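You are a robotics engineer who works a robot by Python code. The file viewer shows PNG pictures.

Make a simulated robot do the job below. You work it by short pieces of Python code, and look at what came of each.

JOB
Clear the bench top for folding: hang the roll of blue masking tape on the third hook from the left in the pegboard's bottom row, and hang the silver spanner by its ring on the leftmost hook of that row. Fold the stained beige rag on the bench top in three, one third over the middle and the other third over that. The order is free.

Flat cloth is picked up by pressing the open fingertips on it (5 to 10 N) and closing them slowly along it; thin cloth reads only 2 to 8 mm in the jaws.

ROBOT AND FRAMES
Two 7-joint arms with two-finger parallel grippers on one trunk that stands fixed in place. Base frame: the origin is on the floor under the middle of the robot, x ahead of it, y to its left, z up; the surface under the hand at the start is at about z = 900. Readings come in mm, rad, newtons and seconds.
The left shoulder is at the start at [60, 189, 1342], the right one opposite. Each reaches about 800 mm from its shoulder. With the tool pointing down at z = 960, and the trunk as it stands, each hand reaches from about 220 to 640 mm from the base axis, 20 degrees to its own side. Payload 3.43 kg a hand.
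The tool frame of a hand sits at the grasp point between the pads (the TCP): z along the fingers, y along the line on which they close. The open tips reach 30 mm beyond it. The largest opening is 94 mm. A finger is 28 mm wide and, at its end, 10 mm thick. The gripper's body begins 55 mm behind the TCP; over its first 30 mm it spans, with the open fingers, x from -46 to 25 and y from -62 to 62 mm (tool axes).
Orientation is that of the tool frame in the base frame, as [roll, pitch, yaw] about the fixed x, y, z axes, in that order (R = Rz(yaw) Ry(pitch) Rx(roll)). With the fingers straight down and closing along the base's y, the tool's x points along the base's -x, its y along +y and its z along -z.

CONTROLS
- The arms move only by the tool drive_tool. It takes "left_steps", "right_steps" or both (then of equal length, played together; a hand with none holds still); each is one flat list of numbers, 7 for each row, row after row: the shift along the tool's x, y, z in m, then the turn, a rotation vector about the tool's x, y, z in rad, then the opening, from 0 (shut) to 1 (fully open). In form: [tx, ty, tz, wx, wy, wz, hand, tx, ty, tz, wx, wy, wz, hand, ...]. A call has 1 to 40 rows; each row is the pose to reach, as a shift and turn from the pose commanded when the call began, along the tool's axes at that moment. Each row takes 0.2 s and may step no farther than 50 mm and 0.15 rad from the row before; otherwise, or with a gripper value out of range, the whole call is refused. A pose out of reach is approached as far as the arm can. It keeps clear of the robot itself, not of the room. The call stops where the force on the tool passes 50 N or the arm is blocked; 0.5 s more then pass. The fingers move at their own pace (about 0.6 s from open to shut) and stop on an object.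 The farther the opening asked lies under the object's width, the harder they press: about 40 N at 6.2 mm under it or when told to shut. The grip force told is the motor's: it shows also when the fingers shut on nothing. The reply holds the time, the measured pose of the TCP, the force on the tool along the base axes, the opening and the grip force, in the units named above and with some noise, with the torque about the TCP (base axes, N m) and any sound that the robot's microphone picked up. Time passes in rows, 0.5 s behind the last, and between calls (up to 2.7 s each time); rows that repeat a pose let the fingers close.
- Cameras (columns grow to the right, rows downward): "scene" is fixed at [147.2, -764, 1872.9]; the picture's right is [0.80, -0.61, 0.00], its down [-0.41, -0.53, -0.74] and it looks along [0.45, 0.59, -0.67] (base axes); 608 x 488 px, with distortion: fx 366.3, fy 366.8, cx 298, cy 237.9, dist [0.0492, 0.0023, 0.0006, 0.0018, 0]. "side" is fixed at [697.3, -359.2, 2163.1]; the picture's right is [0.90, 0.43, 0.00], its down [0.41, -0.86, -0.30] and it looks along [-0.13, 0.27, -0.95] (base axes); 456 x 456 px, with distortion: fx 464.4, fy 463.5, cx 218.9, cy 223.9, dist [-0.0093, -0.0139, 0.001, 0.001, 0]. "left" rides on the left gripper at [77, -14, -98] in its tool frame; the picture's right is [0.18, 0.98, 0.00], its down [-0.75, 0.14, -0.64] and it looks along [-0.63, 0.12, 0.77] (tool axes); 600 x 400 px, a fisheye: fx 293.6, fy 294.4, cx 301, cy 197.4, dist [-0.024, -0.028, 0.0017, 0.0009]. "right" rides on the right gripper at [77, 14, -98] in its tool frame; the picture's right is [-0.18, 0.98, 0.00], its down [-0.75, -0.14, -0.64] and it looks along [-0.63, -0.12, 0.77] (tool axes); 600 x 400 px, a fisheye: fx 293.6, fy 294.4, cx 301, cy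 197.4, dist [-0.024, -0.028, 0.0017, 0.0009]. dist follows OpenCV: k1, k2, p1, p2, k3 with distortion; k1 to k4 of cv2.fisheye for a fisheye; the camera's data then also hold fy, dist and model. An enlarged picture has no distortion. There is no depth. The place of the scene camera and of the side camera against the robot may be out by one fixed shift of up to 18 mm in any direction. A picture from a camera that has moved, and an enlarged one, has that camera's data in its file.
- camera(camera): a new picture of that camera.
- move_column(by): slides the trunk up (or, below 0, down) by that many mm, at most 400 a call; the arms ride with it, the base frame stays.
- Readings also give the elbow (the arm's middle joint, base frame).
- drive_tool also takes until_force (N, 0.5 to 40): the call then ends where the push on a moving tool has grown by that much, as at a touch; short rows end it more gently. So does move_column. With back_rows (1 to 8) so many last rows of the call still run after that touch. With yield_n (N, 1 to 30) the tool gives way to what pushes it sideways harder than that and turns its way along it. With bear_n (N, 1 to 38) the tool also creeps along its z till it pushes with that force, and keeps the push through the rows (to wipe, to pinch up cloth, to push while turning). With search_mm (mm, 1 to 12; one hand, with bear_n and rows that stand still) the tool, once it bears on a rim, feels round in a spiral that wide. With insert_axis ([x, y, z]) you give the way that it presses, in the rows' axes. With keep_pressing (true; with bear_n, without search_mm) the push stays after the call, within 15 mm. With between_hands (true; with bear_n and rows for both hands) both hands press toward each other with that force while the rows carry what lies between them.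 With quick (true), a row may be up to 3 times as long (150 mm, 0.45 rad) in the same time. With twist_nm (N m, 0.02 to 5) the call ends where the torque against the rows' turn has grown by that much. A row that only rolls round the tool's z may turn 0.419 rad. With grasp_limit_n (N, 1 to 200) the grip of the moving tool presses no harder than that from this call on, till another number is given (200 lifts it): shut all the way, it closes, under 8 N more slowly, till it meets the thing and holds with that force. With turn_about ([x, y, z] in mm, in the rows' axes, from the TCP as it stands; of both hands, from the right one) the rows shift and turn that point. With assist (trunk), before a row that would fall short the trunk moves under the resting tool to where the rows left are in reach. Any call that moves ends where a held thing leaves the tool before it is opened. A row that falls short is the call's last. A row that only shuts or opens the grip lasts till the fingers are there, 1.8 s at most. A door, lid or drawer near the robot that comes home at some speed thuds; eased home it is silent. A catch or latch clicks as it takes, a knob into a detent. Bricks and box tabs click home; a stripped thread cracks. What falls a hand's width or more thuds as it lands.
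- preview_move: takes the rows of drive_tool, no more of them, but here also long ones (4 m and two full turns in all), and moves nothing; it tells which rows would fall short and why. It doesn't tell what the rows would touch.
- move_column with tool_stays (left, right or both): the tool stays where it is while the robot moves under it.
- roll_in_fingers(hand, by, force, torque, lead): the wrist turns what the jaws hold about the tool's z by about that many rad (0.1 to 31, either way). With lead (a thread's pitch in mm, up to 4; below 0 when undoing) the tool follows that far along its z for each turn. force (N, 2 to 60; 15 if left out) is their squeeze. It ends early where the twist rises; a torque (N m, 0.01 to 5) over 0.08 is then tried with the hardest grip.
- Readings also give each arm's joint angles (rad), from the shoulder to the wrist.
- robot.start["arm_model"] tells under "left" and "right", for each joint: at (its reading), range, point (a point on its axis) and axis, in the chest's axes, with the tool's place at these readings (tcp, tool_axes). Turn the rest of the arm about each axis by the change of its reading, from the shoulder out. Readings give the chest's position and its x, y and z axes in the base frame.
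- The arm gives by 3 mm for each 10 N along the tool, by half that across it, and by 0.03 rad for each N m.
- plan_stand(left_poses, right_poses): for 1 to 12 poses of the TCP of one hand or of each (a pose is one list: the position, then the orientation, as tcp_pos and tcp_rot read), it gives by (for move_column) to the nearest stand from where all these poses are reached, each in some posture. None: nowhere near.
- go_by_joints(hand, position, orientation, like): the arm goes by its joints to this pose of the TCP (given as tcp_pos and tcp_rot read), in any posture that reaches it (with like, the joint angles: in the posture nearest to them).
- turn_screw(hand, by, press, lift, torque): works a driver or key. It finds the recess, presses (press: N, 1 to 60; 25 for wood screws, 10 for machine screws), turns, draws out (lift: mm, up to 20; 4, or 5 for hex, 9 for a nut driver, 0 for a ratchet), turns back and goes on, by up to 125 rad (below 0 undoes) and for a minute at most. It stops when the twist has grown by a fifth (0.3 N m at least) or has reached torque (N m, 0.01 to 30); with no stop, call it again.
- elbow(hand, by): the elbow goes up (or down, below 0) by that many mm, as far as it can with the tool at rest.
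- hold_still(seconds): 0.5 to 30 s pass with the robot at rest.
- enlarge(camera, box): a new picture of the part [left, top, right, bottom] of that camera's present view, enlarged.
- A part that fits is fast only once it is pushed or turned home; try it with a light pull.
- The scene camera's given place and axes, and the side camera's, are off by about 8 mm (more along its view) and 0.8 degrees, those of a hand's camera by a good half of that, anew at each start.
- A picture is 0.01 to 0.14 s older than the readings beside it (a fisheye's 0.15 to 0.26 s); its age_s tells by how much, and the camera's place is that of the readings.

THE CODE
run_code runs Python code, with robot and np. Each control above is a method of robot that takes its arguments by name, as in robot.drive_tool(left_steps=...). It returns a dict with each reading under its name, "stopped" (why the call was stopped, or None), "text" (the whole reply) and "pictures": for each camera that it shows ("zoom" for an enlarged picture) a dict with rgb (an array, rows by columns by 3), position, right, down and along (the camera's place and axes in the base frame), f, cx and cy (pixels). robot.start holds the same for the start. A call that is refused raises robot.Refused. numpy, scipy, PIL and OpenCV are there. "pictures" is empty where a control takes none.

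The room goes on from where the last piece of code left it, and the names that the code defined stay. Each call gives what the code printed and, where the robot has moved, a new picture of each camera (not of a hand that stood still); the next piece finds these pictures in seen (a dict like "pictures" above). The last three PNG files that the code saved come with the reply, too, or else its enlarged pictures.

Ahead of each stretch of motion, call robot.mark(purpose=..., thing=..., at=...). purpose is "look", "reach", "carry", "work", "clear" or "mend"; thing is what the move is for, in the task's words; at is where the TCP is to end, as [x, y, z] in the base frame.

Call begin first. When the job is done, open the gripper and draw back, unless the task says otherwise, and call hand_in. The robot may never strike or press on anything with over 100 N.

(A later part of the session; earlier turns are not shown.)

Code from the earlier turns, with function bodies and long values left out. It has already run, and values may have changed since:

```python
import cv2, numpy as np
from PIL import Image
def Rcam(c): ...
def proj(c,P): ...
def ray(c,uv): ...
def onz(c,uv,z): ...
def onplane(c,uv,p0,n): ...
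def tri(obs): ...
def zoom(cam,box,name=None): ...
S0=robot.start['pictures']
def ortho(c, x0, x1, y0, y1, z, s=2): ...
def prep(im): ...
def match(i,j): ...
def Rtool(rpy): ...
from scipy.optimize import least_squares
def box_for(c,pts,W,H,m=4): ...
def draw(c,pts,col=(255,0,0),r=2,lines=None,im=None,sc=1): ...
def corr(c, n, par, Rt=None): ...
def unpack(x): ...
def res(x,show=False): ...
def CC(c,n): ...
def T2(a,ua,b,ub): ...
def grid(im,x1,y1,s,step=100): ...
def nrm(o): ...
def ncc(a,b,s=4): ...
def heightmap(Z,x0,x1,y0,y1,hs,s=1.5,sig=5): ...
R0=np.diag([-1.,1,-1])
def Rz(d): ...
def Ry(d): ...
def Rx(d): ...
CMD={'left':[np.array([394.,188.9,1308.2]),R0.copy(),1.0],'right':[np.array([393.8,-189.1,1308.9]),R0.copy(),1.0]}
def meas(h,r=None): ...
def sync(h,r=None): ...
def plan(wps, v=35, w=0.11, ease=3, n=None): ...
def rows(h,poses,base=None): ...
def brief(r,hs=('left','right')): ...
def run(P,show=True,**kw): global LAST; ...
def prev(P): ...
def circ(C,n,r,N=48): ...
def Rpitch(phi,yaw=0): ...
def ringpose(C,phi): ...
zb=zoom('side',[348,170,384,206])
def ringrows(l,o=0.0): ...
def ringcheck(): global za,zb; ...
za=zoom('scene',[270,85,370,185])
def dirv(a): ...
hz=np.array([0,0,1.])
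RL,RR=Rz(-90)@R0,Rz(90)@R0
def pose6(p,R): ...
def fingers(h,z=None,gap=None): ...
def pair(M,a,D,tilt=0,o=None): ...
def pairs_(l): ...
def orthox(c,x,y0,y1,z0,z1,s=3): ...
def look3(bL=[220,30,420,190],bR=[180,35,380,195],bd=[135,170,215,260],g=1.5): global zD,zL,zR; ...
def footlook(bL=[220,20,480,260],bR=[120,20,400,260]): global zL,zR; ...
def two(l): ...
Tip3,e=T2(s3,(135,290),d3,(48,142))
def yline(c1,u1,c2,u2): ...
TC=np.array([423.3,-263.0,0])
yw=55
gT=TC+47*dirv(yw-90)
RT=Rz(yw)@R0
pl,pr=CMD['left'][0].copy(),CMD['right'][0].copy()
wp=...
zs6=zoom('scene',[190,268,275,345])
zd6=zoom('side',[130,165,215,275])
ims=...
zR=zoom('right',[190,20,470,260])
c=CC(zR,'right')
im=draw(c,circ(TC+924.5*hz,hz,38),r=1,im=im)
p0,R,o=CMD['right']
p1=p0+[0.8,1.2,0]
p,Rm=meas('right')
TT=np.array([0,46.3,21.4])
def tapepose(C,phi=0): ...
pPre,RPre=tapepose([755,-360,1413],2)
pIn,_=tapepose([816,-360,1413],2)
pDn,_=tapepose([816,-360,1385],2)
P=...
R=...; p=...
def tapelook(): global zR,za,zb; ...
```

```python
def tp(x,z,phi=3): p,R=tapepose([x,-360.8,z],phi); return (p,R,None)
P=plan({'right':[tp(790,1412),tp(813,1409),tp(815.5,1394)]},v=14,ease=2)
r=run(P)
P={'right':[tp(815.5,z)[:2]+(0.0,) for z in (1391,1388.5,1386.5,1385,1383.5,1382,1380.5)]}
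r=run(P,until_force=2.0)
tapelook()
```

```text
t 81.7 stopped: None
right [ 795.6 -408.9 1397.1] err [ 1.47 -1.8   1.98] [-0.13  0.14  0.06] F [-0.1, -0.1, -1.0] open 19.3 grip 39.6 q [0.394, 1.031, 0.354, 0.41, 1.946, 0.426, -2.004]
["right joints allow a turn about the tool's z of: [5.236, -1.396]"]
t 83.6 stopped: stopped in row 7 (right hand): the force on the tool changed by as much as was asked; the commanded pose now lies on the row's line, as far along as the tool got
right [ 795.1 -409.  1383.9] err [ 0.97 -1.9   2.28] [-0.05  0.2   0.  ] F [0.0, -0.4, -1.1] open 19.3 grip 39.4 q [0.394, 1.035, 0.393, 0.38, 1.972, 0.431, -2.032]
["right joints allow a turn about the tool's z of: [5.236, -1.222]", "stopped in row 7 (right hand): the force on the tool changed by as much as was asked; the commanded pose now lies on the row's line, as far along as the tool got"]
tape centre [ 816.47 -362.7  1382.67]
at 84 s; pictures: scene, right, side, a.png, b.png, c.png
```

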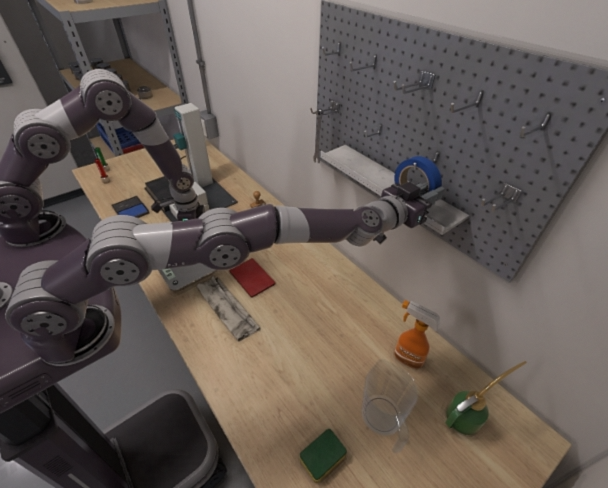

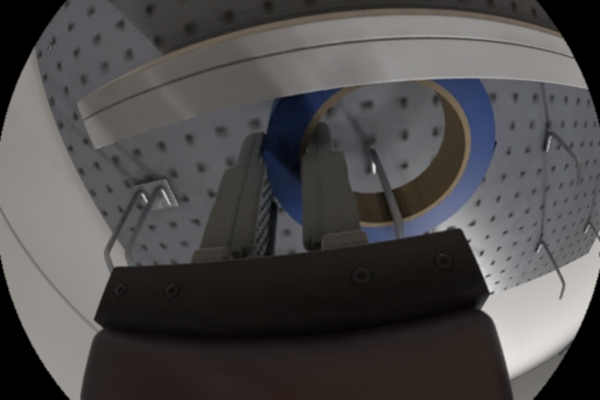

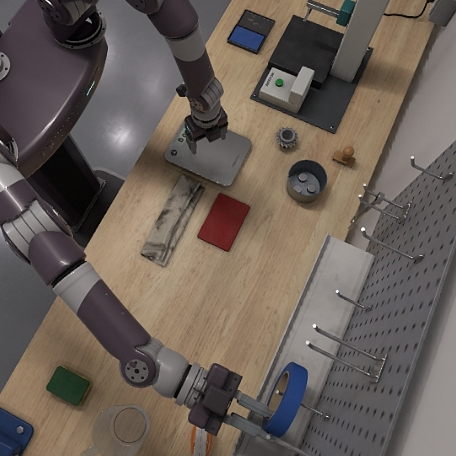

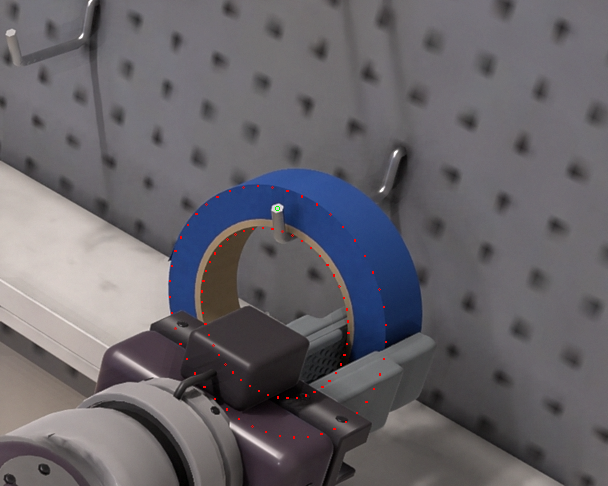

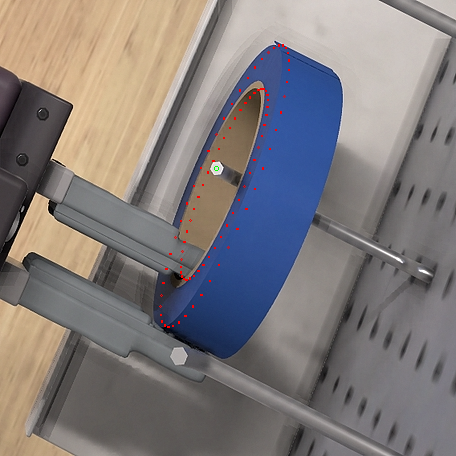

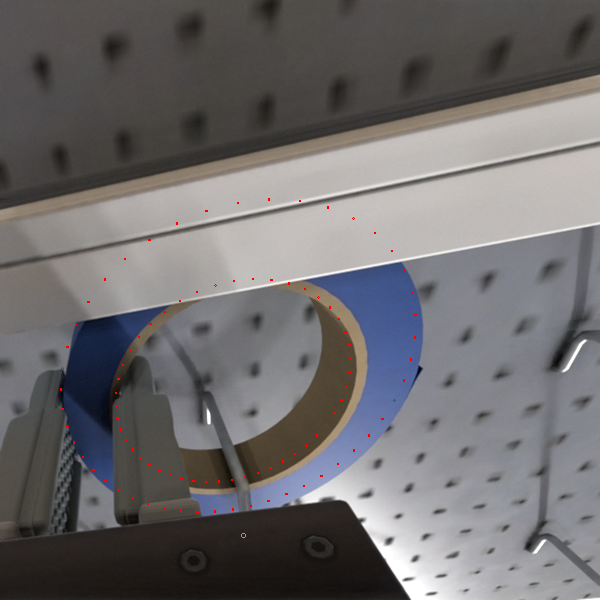

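```python
z1=zoom('scene',[402,155,432,179]); z2=zoom('right',[365,185,425,245]); 
Image.fromarray(np.clip(z1['rgb']*1.6,0,255).astype(np.uint8)).save('a.png'); Image.fromarray(np.clip(z2['rgb']*1.8,0,255).astype(np.uint8)).save('b.png')
# fit the front face: blue/cardboard boundary (r=41) and outer rim in the scene and side pictures
def blue(im):
    f=im.astype(float); return (f[...,2]-f[...,0])/(f.sum(2)+1)
za=zoom('scene',[388,150,450,212]); zb=zoom('side',[255,356,330,446]); zc=zoom('side',[255,356,330,446])
Image.fromarray(np.hstack([np.clip(za['rgb'][:456]*1.5,0,255).astype(np.uint8),zb['rgb']])).save('c.png')
```

```text
at 84 s; pictures: a.png, b.png, c.png
```

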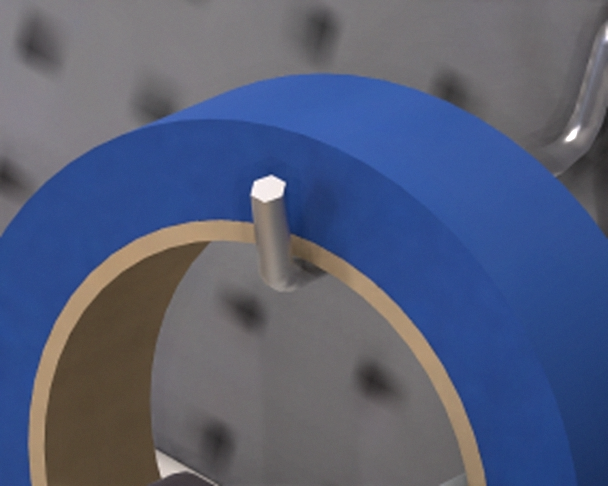

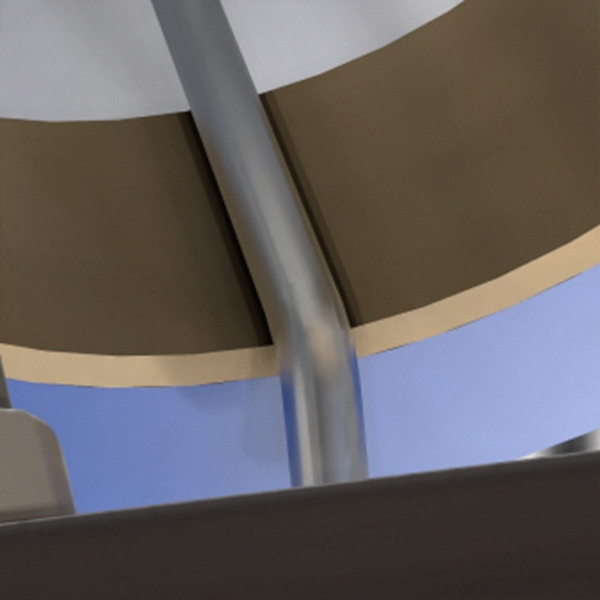

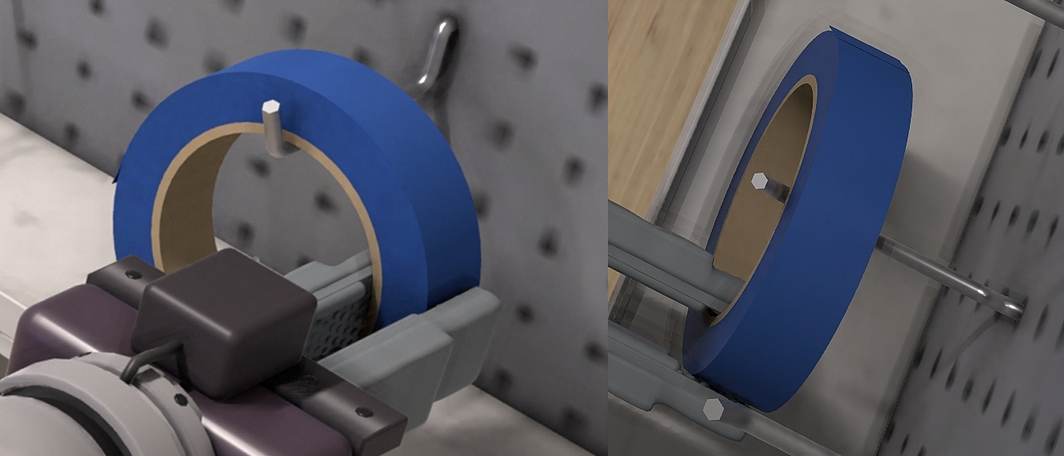

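```python
from scipy.ndimage import map_coordinates
def edgepts(c,C,n,r,kind,ang):
    # search radially for the strongest step of the wanted sign
    a=np.cross(n,[0,0,1.]); a/=np.linalg.norm(a); b=np.cross(a,n); out=[]
    f=c['rgb'].astype(float); B=(f[...,2]-f[...,0])/(f.sum(2)+1); Lm=f.sum(2)/765
    for t in np.radians(ang):
        d=np.cos(t)*b+np.sin(t)*a; rr=np.linspace(r-4,r+4,161); uv=proj(c,C+np.outer(rr,d))
        if uv.min()<2 or uv[:,0].max()>f.shape[1]-3 or uv[:,1].max()>f.shape[0]-3: continue
        s=map_coordinates(B,[uv[:,1],uv[:,0]],order=1); g=np.gradient(cv2.GaussianBlur(s[:,None],(1,0),0,sigmaY=3).ravel())*kind
        i=g.argmax()
        if 10<i<150 and abs(s[min(i+10,160)]-s[i-10])>0.15: out.append(uv[i])
    return np.array(out)
p,R=meas('right'); n=R[:,2]; C=p+R@TT-12*n+[0,0,2]
zr_=zoom('right',[290,70,500,250])
obs=[]
for c in (CC(za,'scene'),CC(zb,'side')):
    e=edgepts(c,C,n,41,1,np.arange(-180,180,4)); print(len(e)); obs.append((c,e,0))
e=edgepts(CC(za,'scene'),C,n,56,-1,np.arange(-180,180,4)); print(len(e)); obs.append((CC(za,'scene'),e,1))
e=edgepts(CC(zb,'side'),C,n,56,-1,np.arange(-180,180,4)); print(len(e)); obs.append((CC(zb,'side'),e,1))
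def rs(x):
    nn=np.array([1,x[3],x[4]]); nn/=np.linalg.norm(nn); r=[]
    for c,e,k in obs:
        if len(e): r.append(np.linalg.norm(onplane(c,e,x[:3],nn)-x[:3],axis=1)-x[5+k])
    return np.concatenate(r+[[(x[3]-n[1])*100,(x[4]-n[2])*100]])
s=least_squares(rs,np.r_[C,n[1],n[2],41,56],loss='cauchy',f_scale=0.2); print(s.x.round(3).tolist(),np.median(np.abs(s.fun)))
nn=np.array([1,s.x[3],s.x[4]]); nn/=np.linalg.norm(nn)
c1=CC(z1,'scene'); q=onplane(c1,[(210,240),(100,290),(50,400),(350,297),(420,365),(465,460)],s.x[:3],nn); print('inner r',np.linalg.norm(q-s.x[:3],axis=1))
print(np.linalg.norm(onplane(c1,[(210,220),(210,119)],s.x[:3],nn)-s.x[:3],axis=1))
```

```text
55
13
26
20
[803.233, -362.415, 1384.588, 0.0, -0.058, 41.369, 56.046] 0.08583829690207168
inner r [38.1  38.11 37.6  36.83 37.97 38.63]
[41.07 55.96]
at 84 s; pictures: 244_zoom.png
```

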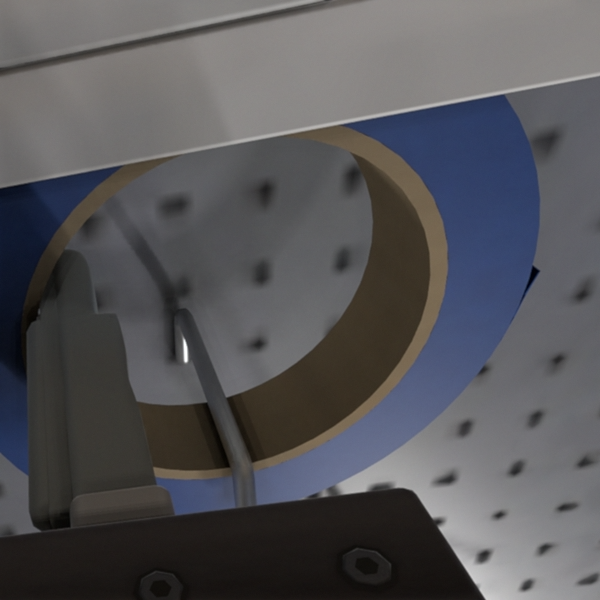

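```python
CMD['right'][0][2]+=0.6
p0,R,o=CMD['right']
robot.mark(purpose='clear',thing='roll of blue masking tape',at=[float(p0[0]-85),float(p0[1]),float(p0[2])])
l=[(0,24,3),(0,32,3),(0,42,3),(6,42,3),(18,42,3),(34,42,4),(52,42,7),(68,42,11),(80,42,15),(85,42,17)]
r=run({'right':[(p0+[-d,1.0,0],Rpitch(phi),o/94) for d,o,phi in l]})
za=zoom('scene',[380,145,460,225]); zb=zoom('side',[245,350,335,450]); zR=zoom('right',[270,40,470,260])
```

```text
t 86.6 stopped: None
right [ 707.3 -405.9 1386. ] err [-1.83  0.2   3.78] [ 0.04  0.18 -0.12] F [-0.1, -1.1, 1.3] open 42.5 grip 0.0 q [0.447, 0.494, 0.707, 0.78, 1.759, 0.431, -1.916]
["right joints allow a turn about the tool's z of: [5.236, -1.745]"]
at 87 s; pictures: scene, right, side, 246_zoom.png, 247_zoom.png, 248_zoom.png
```

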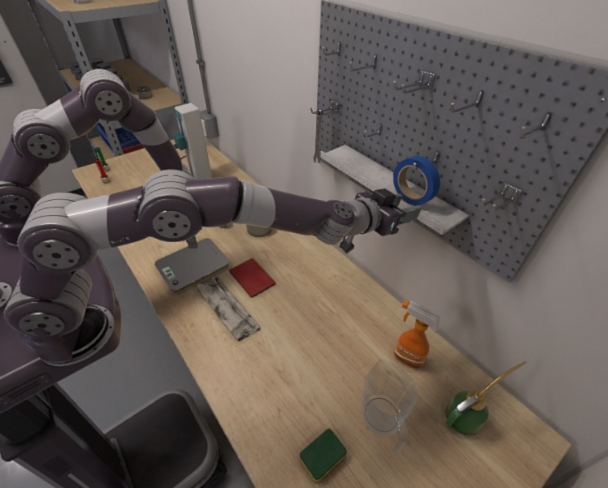

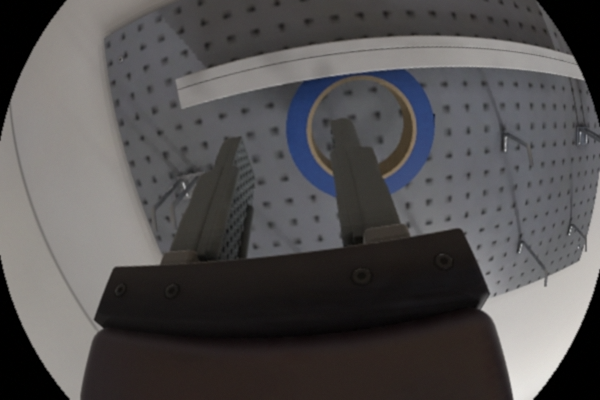

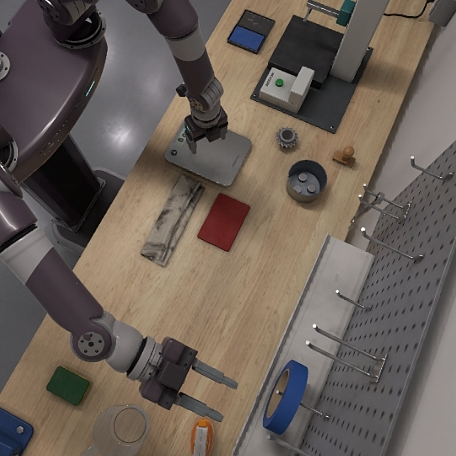

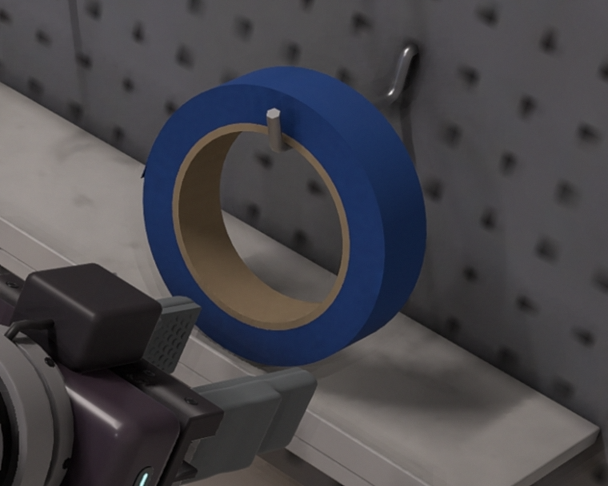

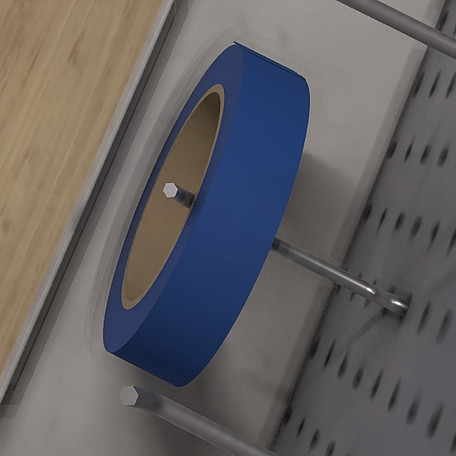

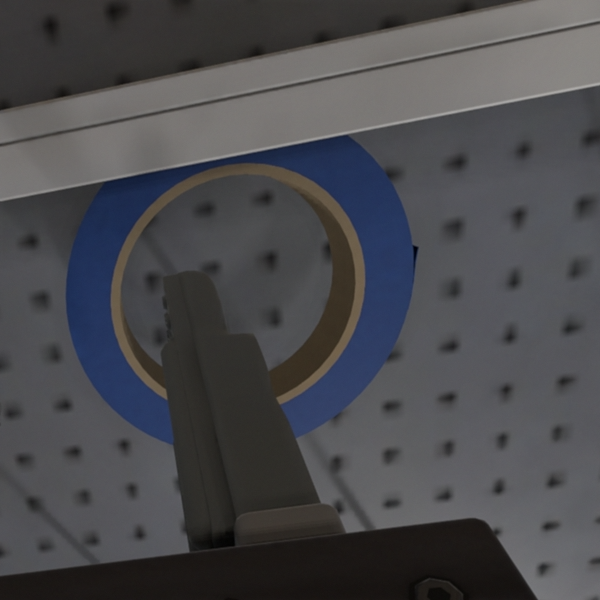

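```python
def fittape(za,zb,C,n):
    obs=[]
    for c in (CC(za,'scene'),CC(zb,'side')):
        e=edgepts(c,C,n,41,1,np.arange(-180,180,3)); obs.append((c,e,0))
    e=edgepts(CC(za,'scene'),C,n,56,-1,np.arange(-180,180,3)); obs.append((CC(za,'scene'),e,1))
    e=edgepts(CC(zb,'side'),C,n,56,-1,np.arange(-180,180,3)); obs.append((CC(zb,'side'),e,1))
    print([len(o[1]) for o in obs])
    def rs(x):
        nn=np.array([1,x[3],x[4]]); nn/=np.linalg.norm(nn); r=[]
        for c,e,k in obs:
            if len(e): r.append(np.linalg.norm(onplane(c,e,x[:3],nn)-x[:3],axis=1)-x[5+k])
        return np.concatenate(r)
    s=least_squares(rs,np.r_[C,n[1],n[2],41,56],loss='cauchy',f_scale=0.2); print(s.x.round(3).tolist(),np.median(np.abs(s.fun))); return s.x
x=fittape(za,zb,np.array([803.2,-361,1384.6]),nn); x=fittape(za,zb,x[:3],np.array([1,x[3],x[4]])/np.linalg.norm([1,x[3],x[4]]))
zs6=zoom('scene',[190,268,275,345]); zd6=zoom('side',[130,165,215,275])
ims=[grid(np.clip(ortho(CC(c,n),350,480,-210,90,910,3)*1.3,0,255).astype(np.uint8),480,90,3,20) for c,n in ((zs6,'scene'),(zd6,'side'))]
Image.fromarray(np.vstack(ims)).save('c.png')
z1=zoom('scene',[225,305,270,345]); Image.fromarray(np.clip(z1['rgb']*1.4,0,255).astype(np.uint8)).save('a.png')
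z2=zoom('left',[150,40,270,160]); Image.fromarray(np.clip(z2['rgb']*1.6,0,255).astype(np.uint8)).save('b.png')
```

```text
[117, 19, 72, 26]
[800.598, -360.097, 1385.686, -0.001, -0.05, 41.323, 55.813] 0.08405341322998794
[118, 46, 73, 28]
[800.657, -360.088, 1385.66, -0.002, -0.051, 41.319, 55.783] 0.100878328991854
at 87 s; pictures: c.png, a.png, b.png
```

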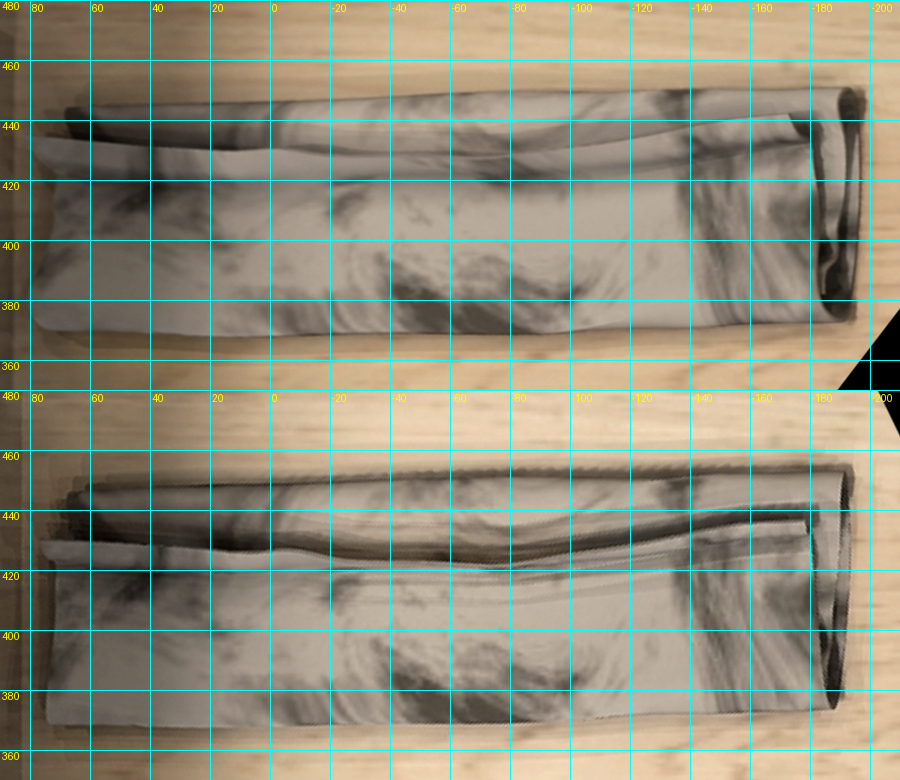

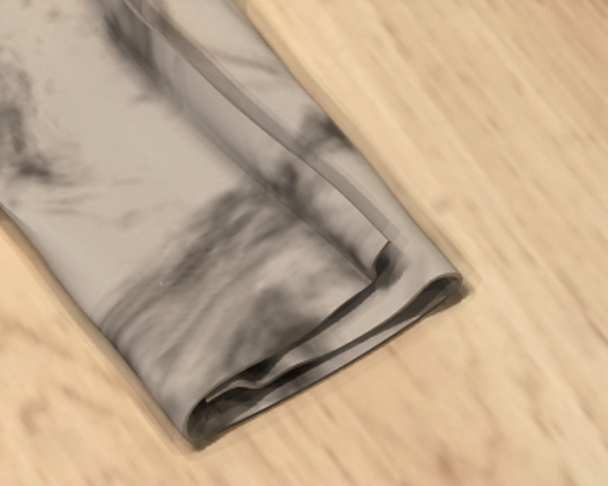

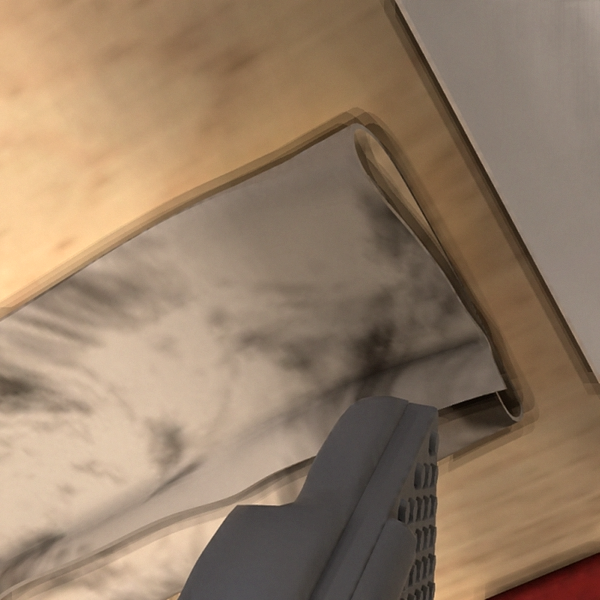

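```python
gM=np.array([423.5,-50,0])
wp={'left':[((424,50,1040),Rz(-62)@R0,52),(gM+[0,8,985],RL,26),(gM+[0,0,956],RL,22)],
    'right':[((610,-405,1362),Rpitch(42),60),((505,-402,1322),Rpitch(72),82),((460,-400,1300),Rpitch(85),94)]}
P=plan(wp,v=26,w=0.11,ease=3); prev(P)
robot.mark(purpose='mend',thing='stained beige rag',at=[float(gM[0]),float(gM[1]),941.5])
r=run(P)
zL=zoom('left',[220,20,400,260]); c=CC(zL,'left'); c['rgb']=np.clip(c['rgb']*1.5,0,255).astype(np.uint8); im=None
for q in fingers('left',912): im=draw(c,q,lines=True,r=1,im=im)
im=draw(c,[[425.4,y,920.9] for y in (-80,-65,-50,-35,-20)],col=(0,255,0),im=im); im.save('a.png')
```

```text
15 rows: every row is in reach
t 90.2 stopped: None
left [424.4 -48.9 956.6] err [0.9 1.1 0.6] [ 0.17  0.38 -0.22] F [-0.2, 0.1, 0.0] open 22.1 grip 0.0 q [-0.578, 1.22, 0.183, 1.4, 0.003, 0.342, -1.0]
right [ 458.2 -400.8 1304.7] err [-1.8 -0.8  4.7] [ 0.15  0.13 -0.08] F [-0.7, -0.5, -0.6] open 93.9 grip 0.2 q [0.51, 0.401, 0.209, 1.487, 0.054, 0.97, -0.538]
["left joints allow a turn about the tool's z of: [1.92, -4.014]", "right joints allow a turn about the tool's z of: [3.491, -2.443]"]
at 90 s; pictures: scene, right, left, side, a.png
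```

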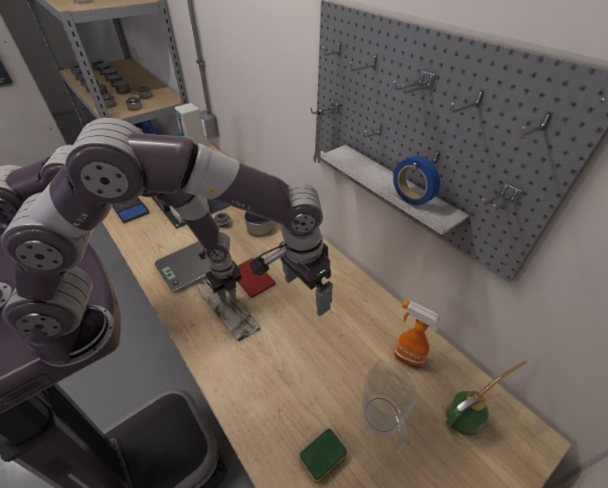

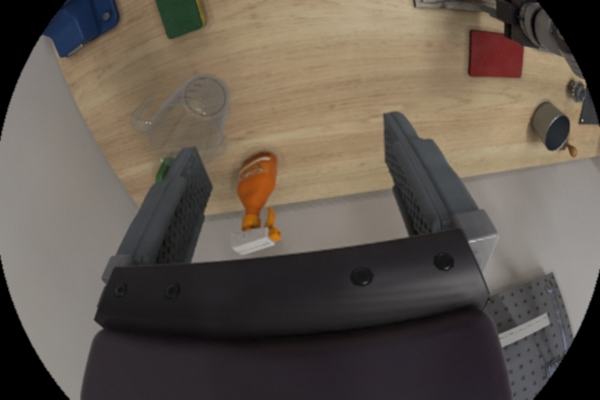

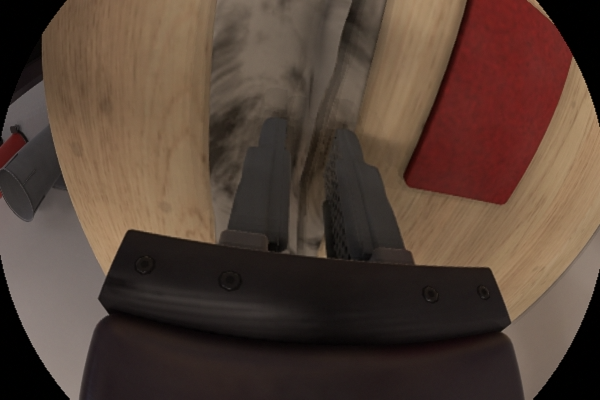

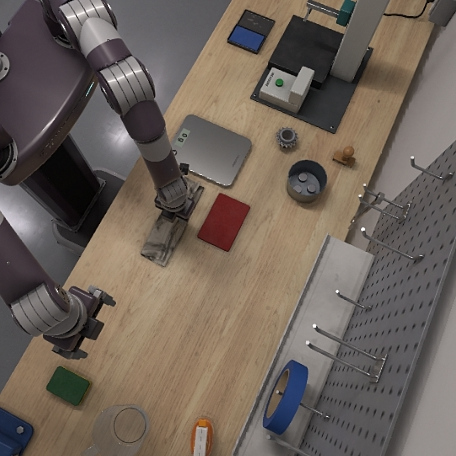

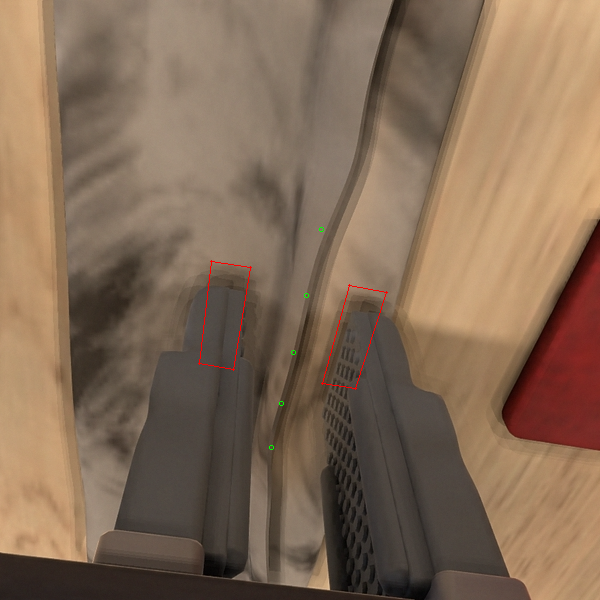

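```python
l=[(0,951,22),(0,945,22),(0,941.5,22),(0,941,18),(0,941,12),(0,941,6),(0,941,0),(0,941,0)]
r=run({'left':[(gM+[dx,0,z],RL,o/94) for dx,z,o in l]})
if 0.4<r['left_opening']<1.7:
    robot.mark(purpose='mend',thing='stained beige rag',at=[float(gM[0]+18),float(gM[1]),943.5])
    l=[(2,941.5),(6,942.3),(11,943),(15.5,943.5),(18,943.5)]
    r=run({'left':[(gM+[dx,0,z],RL,0.0) for dx,z in l]})
def raglook():
    global zs6,zd6
    zs6=zoom('scene',[190,268,275,345]); zd6=zoom('side',[130,165,215,275])
    ims=[grid(np.clip(ortho(CC(c,n),350,480,-210,90,910,3)*1.3,0,255).astype(np.uint8),480,90,3,20) for c,n in ((zs6,'scene'),(zd6,'side'))]
    Image.fromarray(np.vstack(ims)).save('c.png')
raglook()
zL=zoom('left',[170,0,400,240]); Image.fromarray(np.clip(zL['rgb']*1.5,0,255).astype(np.uint8)).save('a.png')
```

```text
t 93.0 stopped: None
left [426.  -48.2 940.1] err [ 2.5  1.8 -0.9] [0.11 0.21 0.01] F [-0.1, -0.6, -0.4] open 1.9 grip 40.1 q [-0.576, 1.267, 0.183, 1.36, 0.002, 0.332, -0.995]
["left joints allow a turn about the tool's z of: [1.92, -4.014]"]
at 93 s; pictures: scene, left, side, c.png, a.png
```

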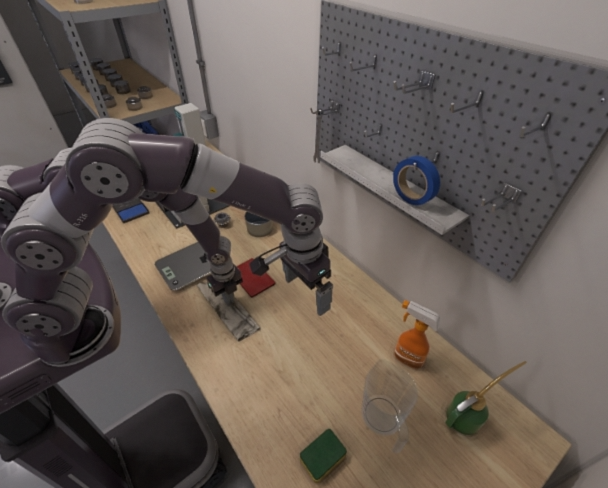

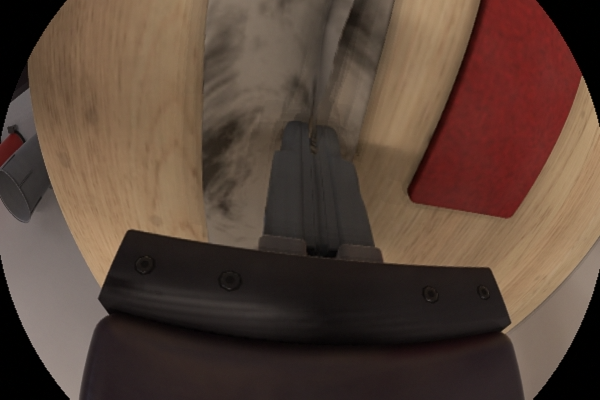

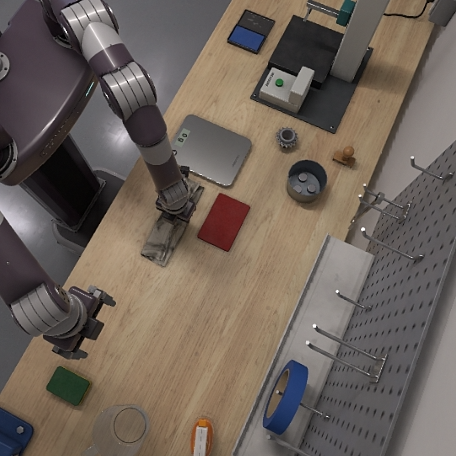

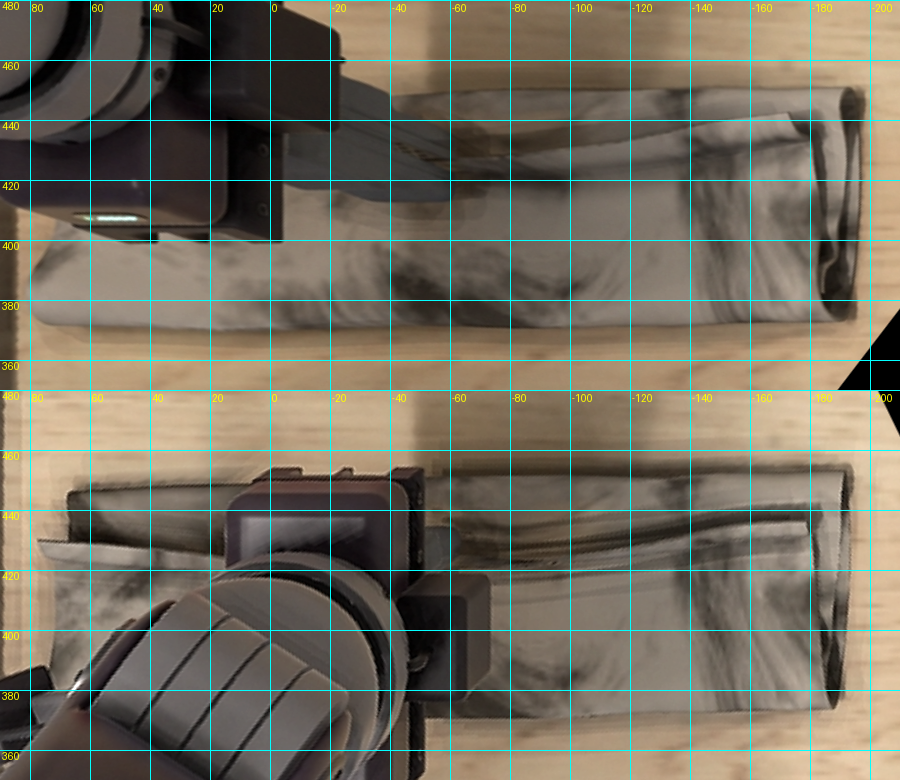

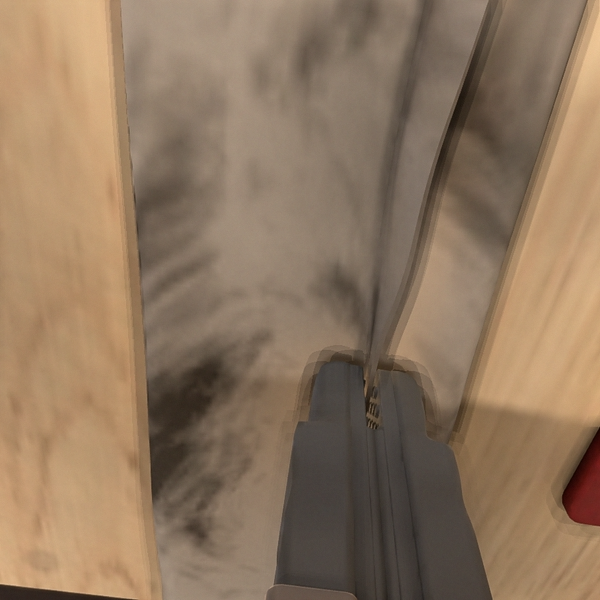

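```python
robot.mark(purpose='mend',thing='stained beige rag',at=[float(gM[0]+19),float(gM[1]),944.])
l=[(2,941.7),(6,942.6),(11,943.4),(16,944),(19,944)]
r=run({'left':[(gM+[dx,0,z],RL,0.0) for dx,z in l]})
raglook()
zL=zoom('left',[170,0,400,240]); Image.fromarray(np.clip(zL['rgb']*1.5,0,255).astype(np.uint8)).save('a.png')
```

```text
t 94.3 stopped: None
left [443.  -48.3 944. ] err [0.5 1.7 0. ] [0.11 0.21 0.01] F [-0.5, -0.3, -0.3] open 1.9 grip 39.8 q [-0.553, 1.297, 0.157, 1.302, 0.003, 0.389, -1.018]
["left joints allow a turn about the tool's z of: [1.92, -4.014]"]
at 95 s; pictures: scene, left, side, c.png, a.png
```

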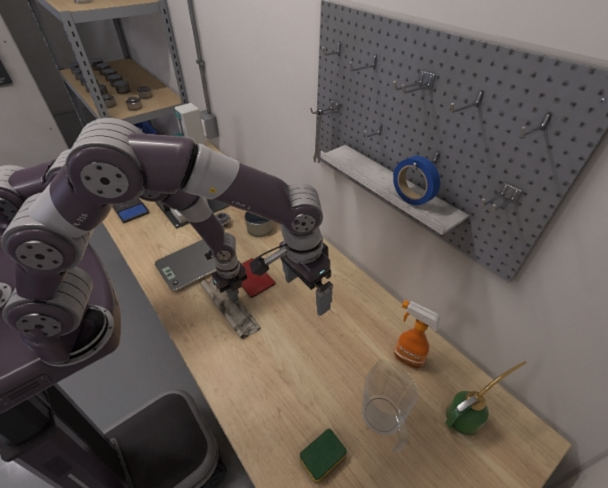

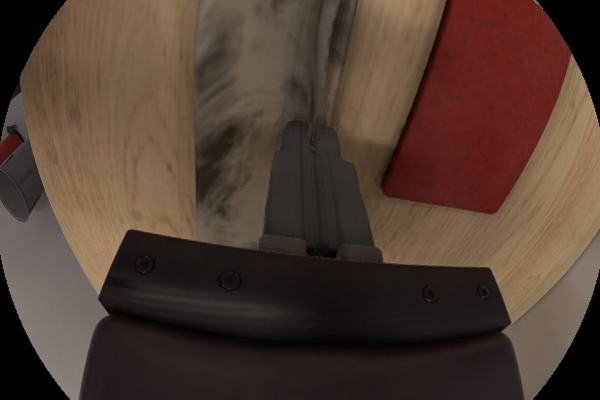

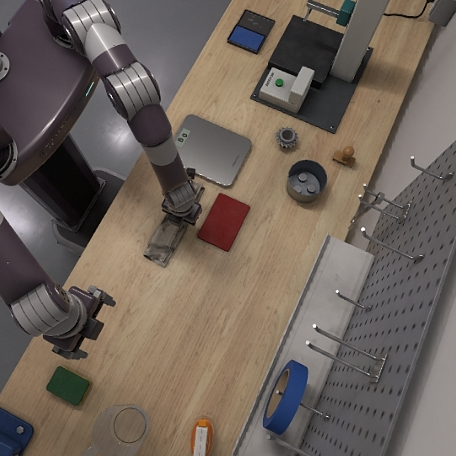

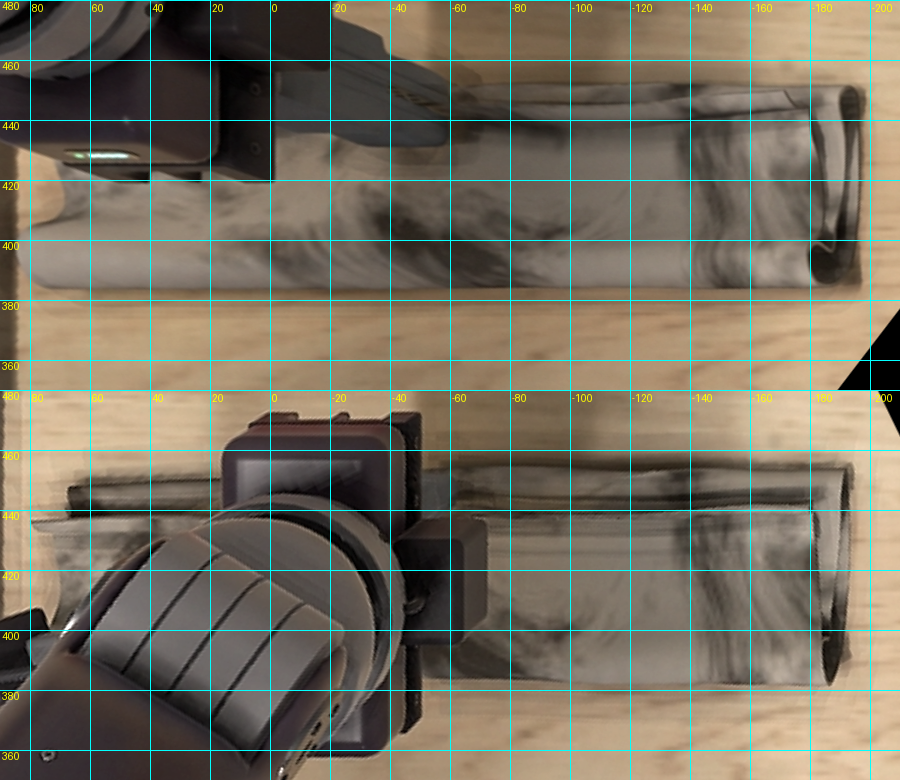

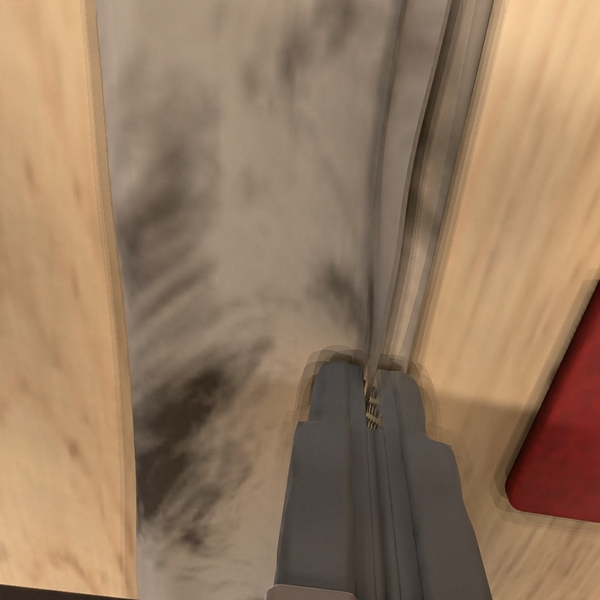

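```python
robot.mark(purpose='clear',thing='stained beige rag',at=[440.,-10.,1010.])
l=[(19,0,944,8),(19,0,944.5,16),(19,0,948,22),(19,0,958,22),(19,4,974,26),(18,14,992,32),(17,28,1005,38),(16.5,40,1010,42)]
r=run({'left':[(gM+[dx,dy,z],RL,o/94) for dx,dy,z,o in l]})
raglook()
z1=zoom('scene',[225,305,270,345]); Image.fromarray(np.clip(z1['rgb']*1.4,0,255).astype(np.uint8)).save('a.png')
zL=zoom('left',[170,0,400,240]); Image.fromarray(np.clip(zL['rgb']*1.5,0,255).astype(np.uint8)).save('b.png')
```

```text
t 97.1 stopped: None
left [ 440.6   -7.3 1008.6] err [ 0.6  2.7 -1.4] [0.11 0.21 0.01] F [-0.5, 0.1, 0.5] open 41.8 grip 0.1 q [-0.476, 1.047, 0.204, 1.529, 0.0, 0.363, -1.091]
["left joints allow a turn about the tool's z of: [1.92, -4.014]"]
at 97 s; pictures: scene, left, side, c.png, a.png, b.png
```

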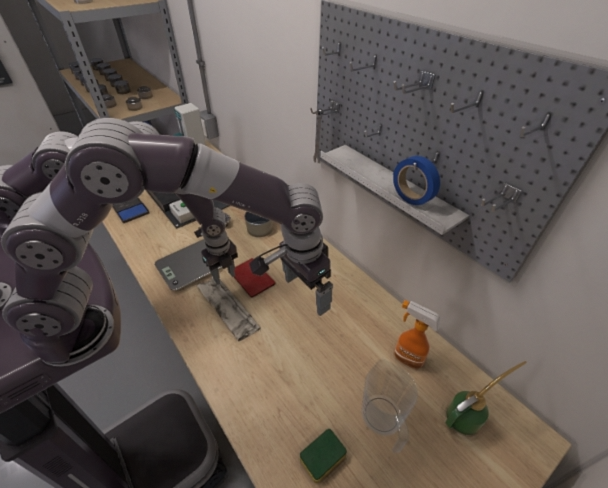

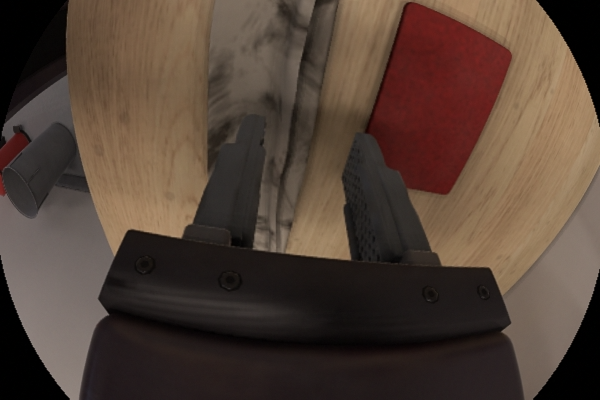

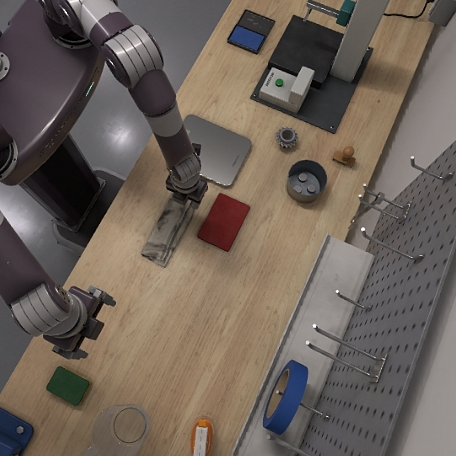

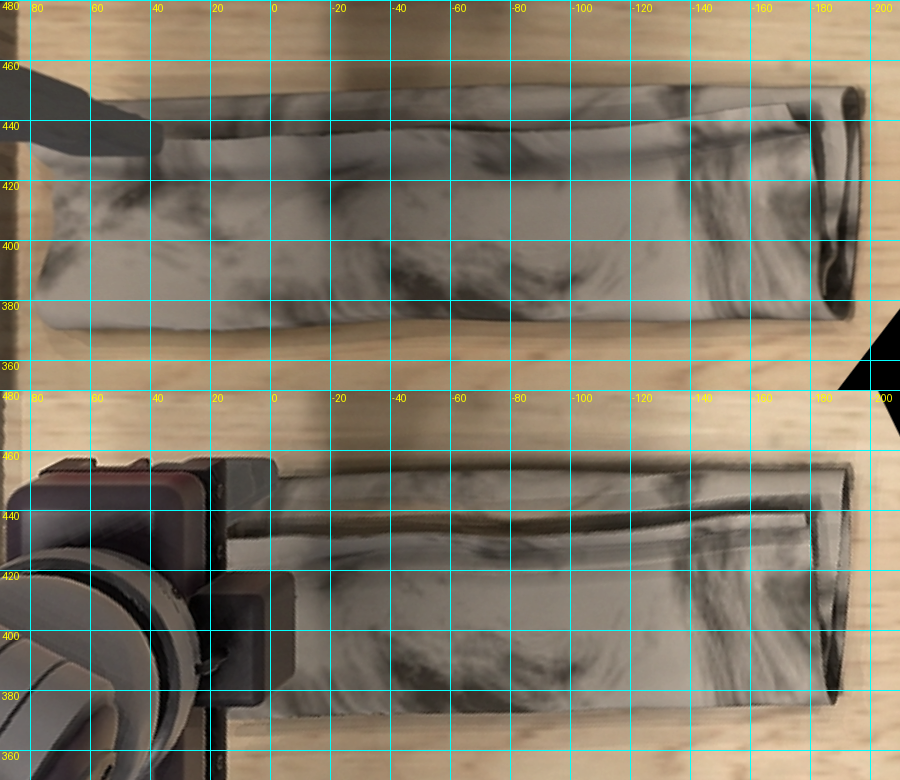

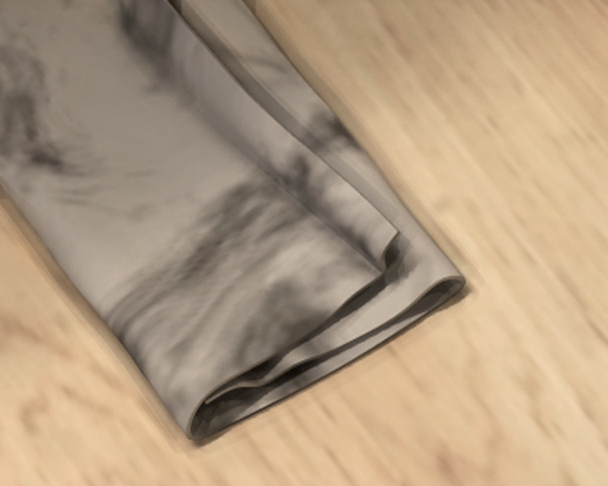

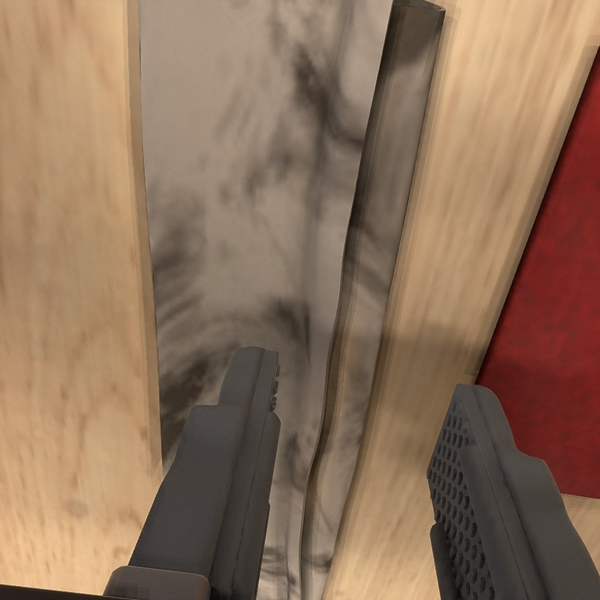

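```python
P=plan({'left':[((425,80,1110),Rz(-55)@R0,68),((400,180,1270),Rz(-10)@R0,94)]},v=32,w=0.11,ease=3)
robot.mark(purpose='clear',thing='stained beige rag',at=[400.,180.,1270.])
r=run(P)
raglook()
now={n:robot.camera(camera=n)['pictures'][n] for n in ('scene','side')}
a=np.hstack([S0['side']['rgb'],now['side']['rgb'],np.clip(np.abs(S0['side']['rgb'].astype(int)-now['side']['rgb'])*3,0,255).astype(np.uint8)])
b=np.hstack([now['scene']['rgb'],np.clip(np.abs(S0['scene']['rgb'].astype(int)-now['scene']['rgb'])*3,0,255).astype(np.uint8)])
b=np.pad(b,((0,0),(0,a.shape[1]-b.shape[1]),(0,0)))
Image.fromarray(np.vstack([a,b])).save('a.png')
z1=zoom('scene',[295,70,535,240]); Image.fromarray(np.clip(z1['rgb']*1.4,0,255).astype(np.uint8)).save('b.png')
```

```text
t 100.9 stopped: None
left [ 401.1  178.4 1270.3] err [ 1.1 -1.6  0.3] [-0.02  0.06 -0.06] F [-0.6, 0.1, -0.5] open 93.9 grip 0.1 q [-0.026, 0.258, 0.105, 2.028, 0.0, 0.752, -0.148]
["left joints allow a turn about the tool's z of: [2.793, -3.142]"]
at 101 s; pictures: scene, left, side, c.png, a.png, b.png
```

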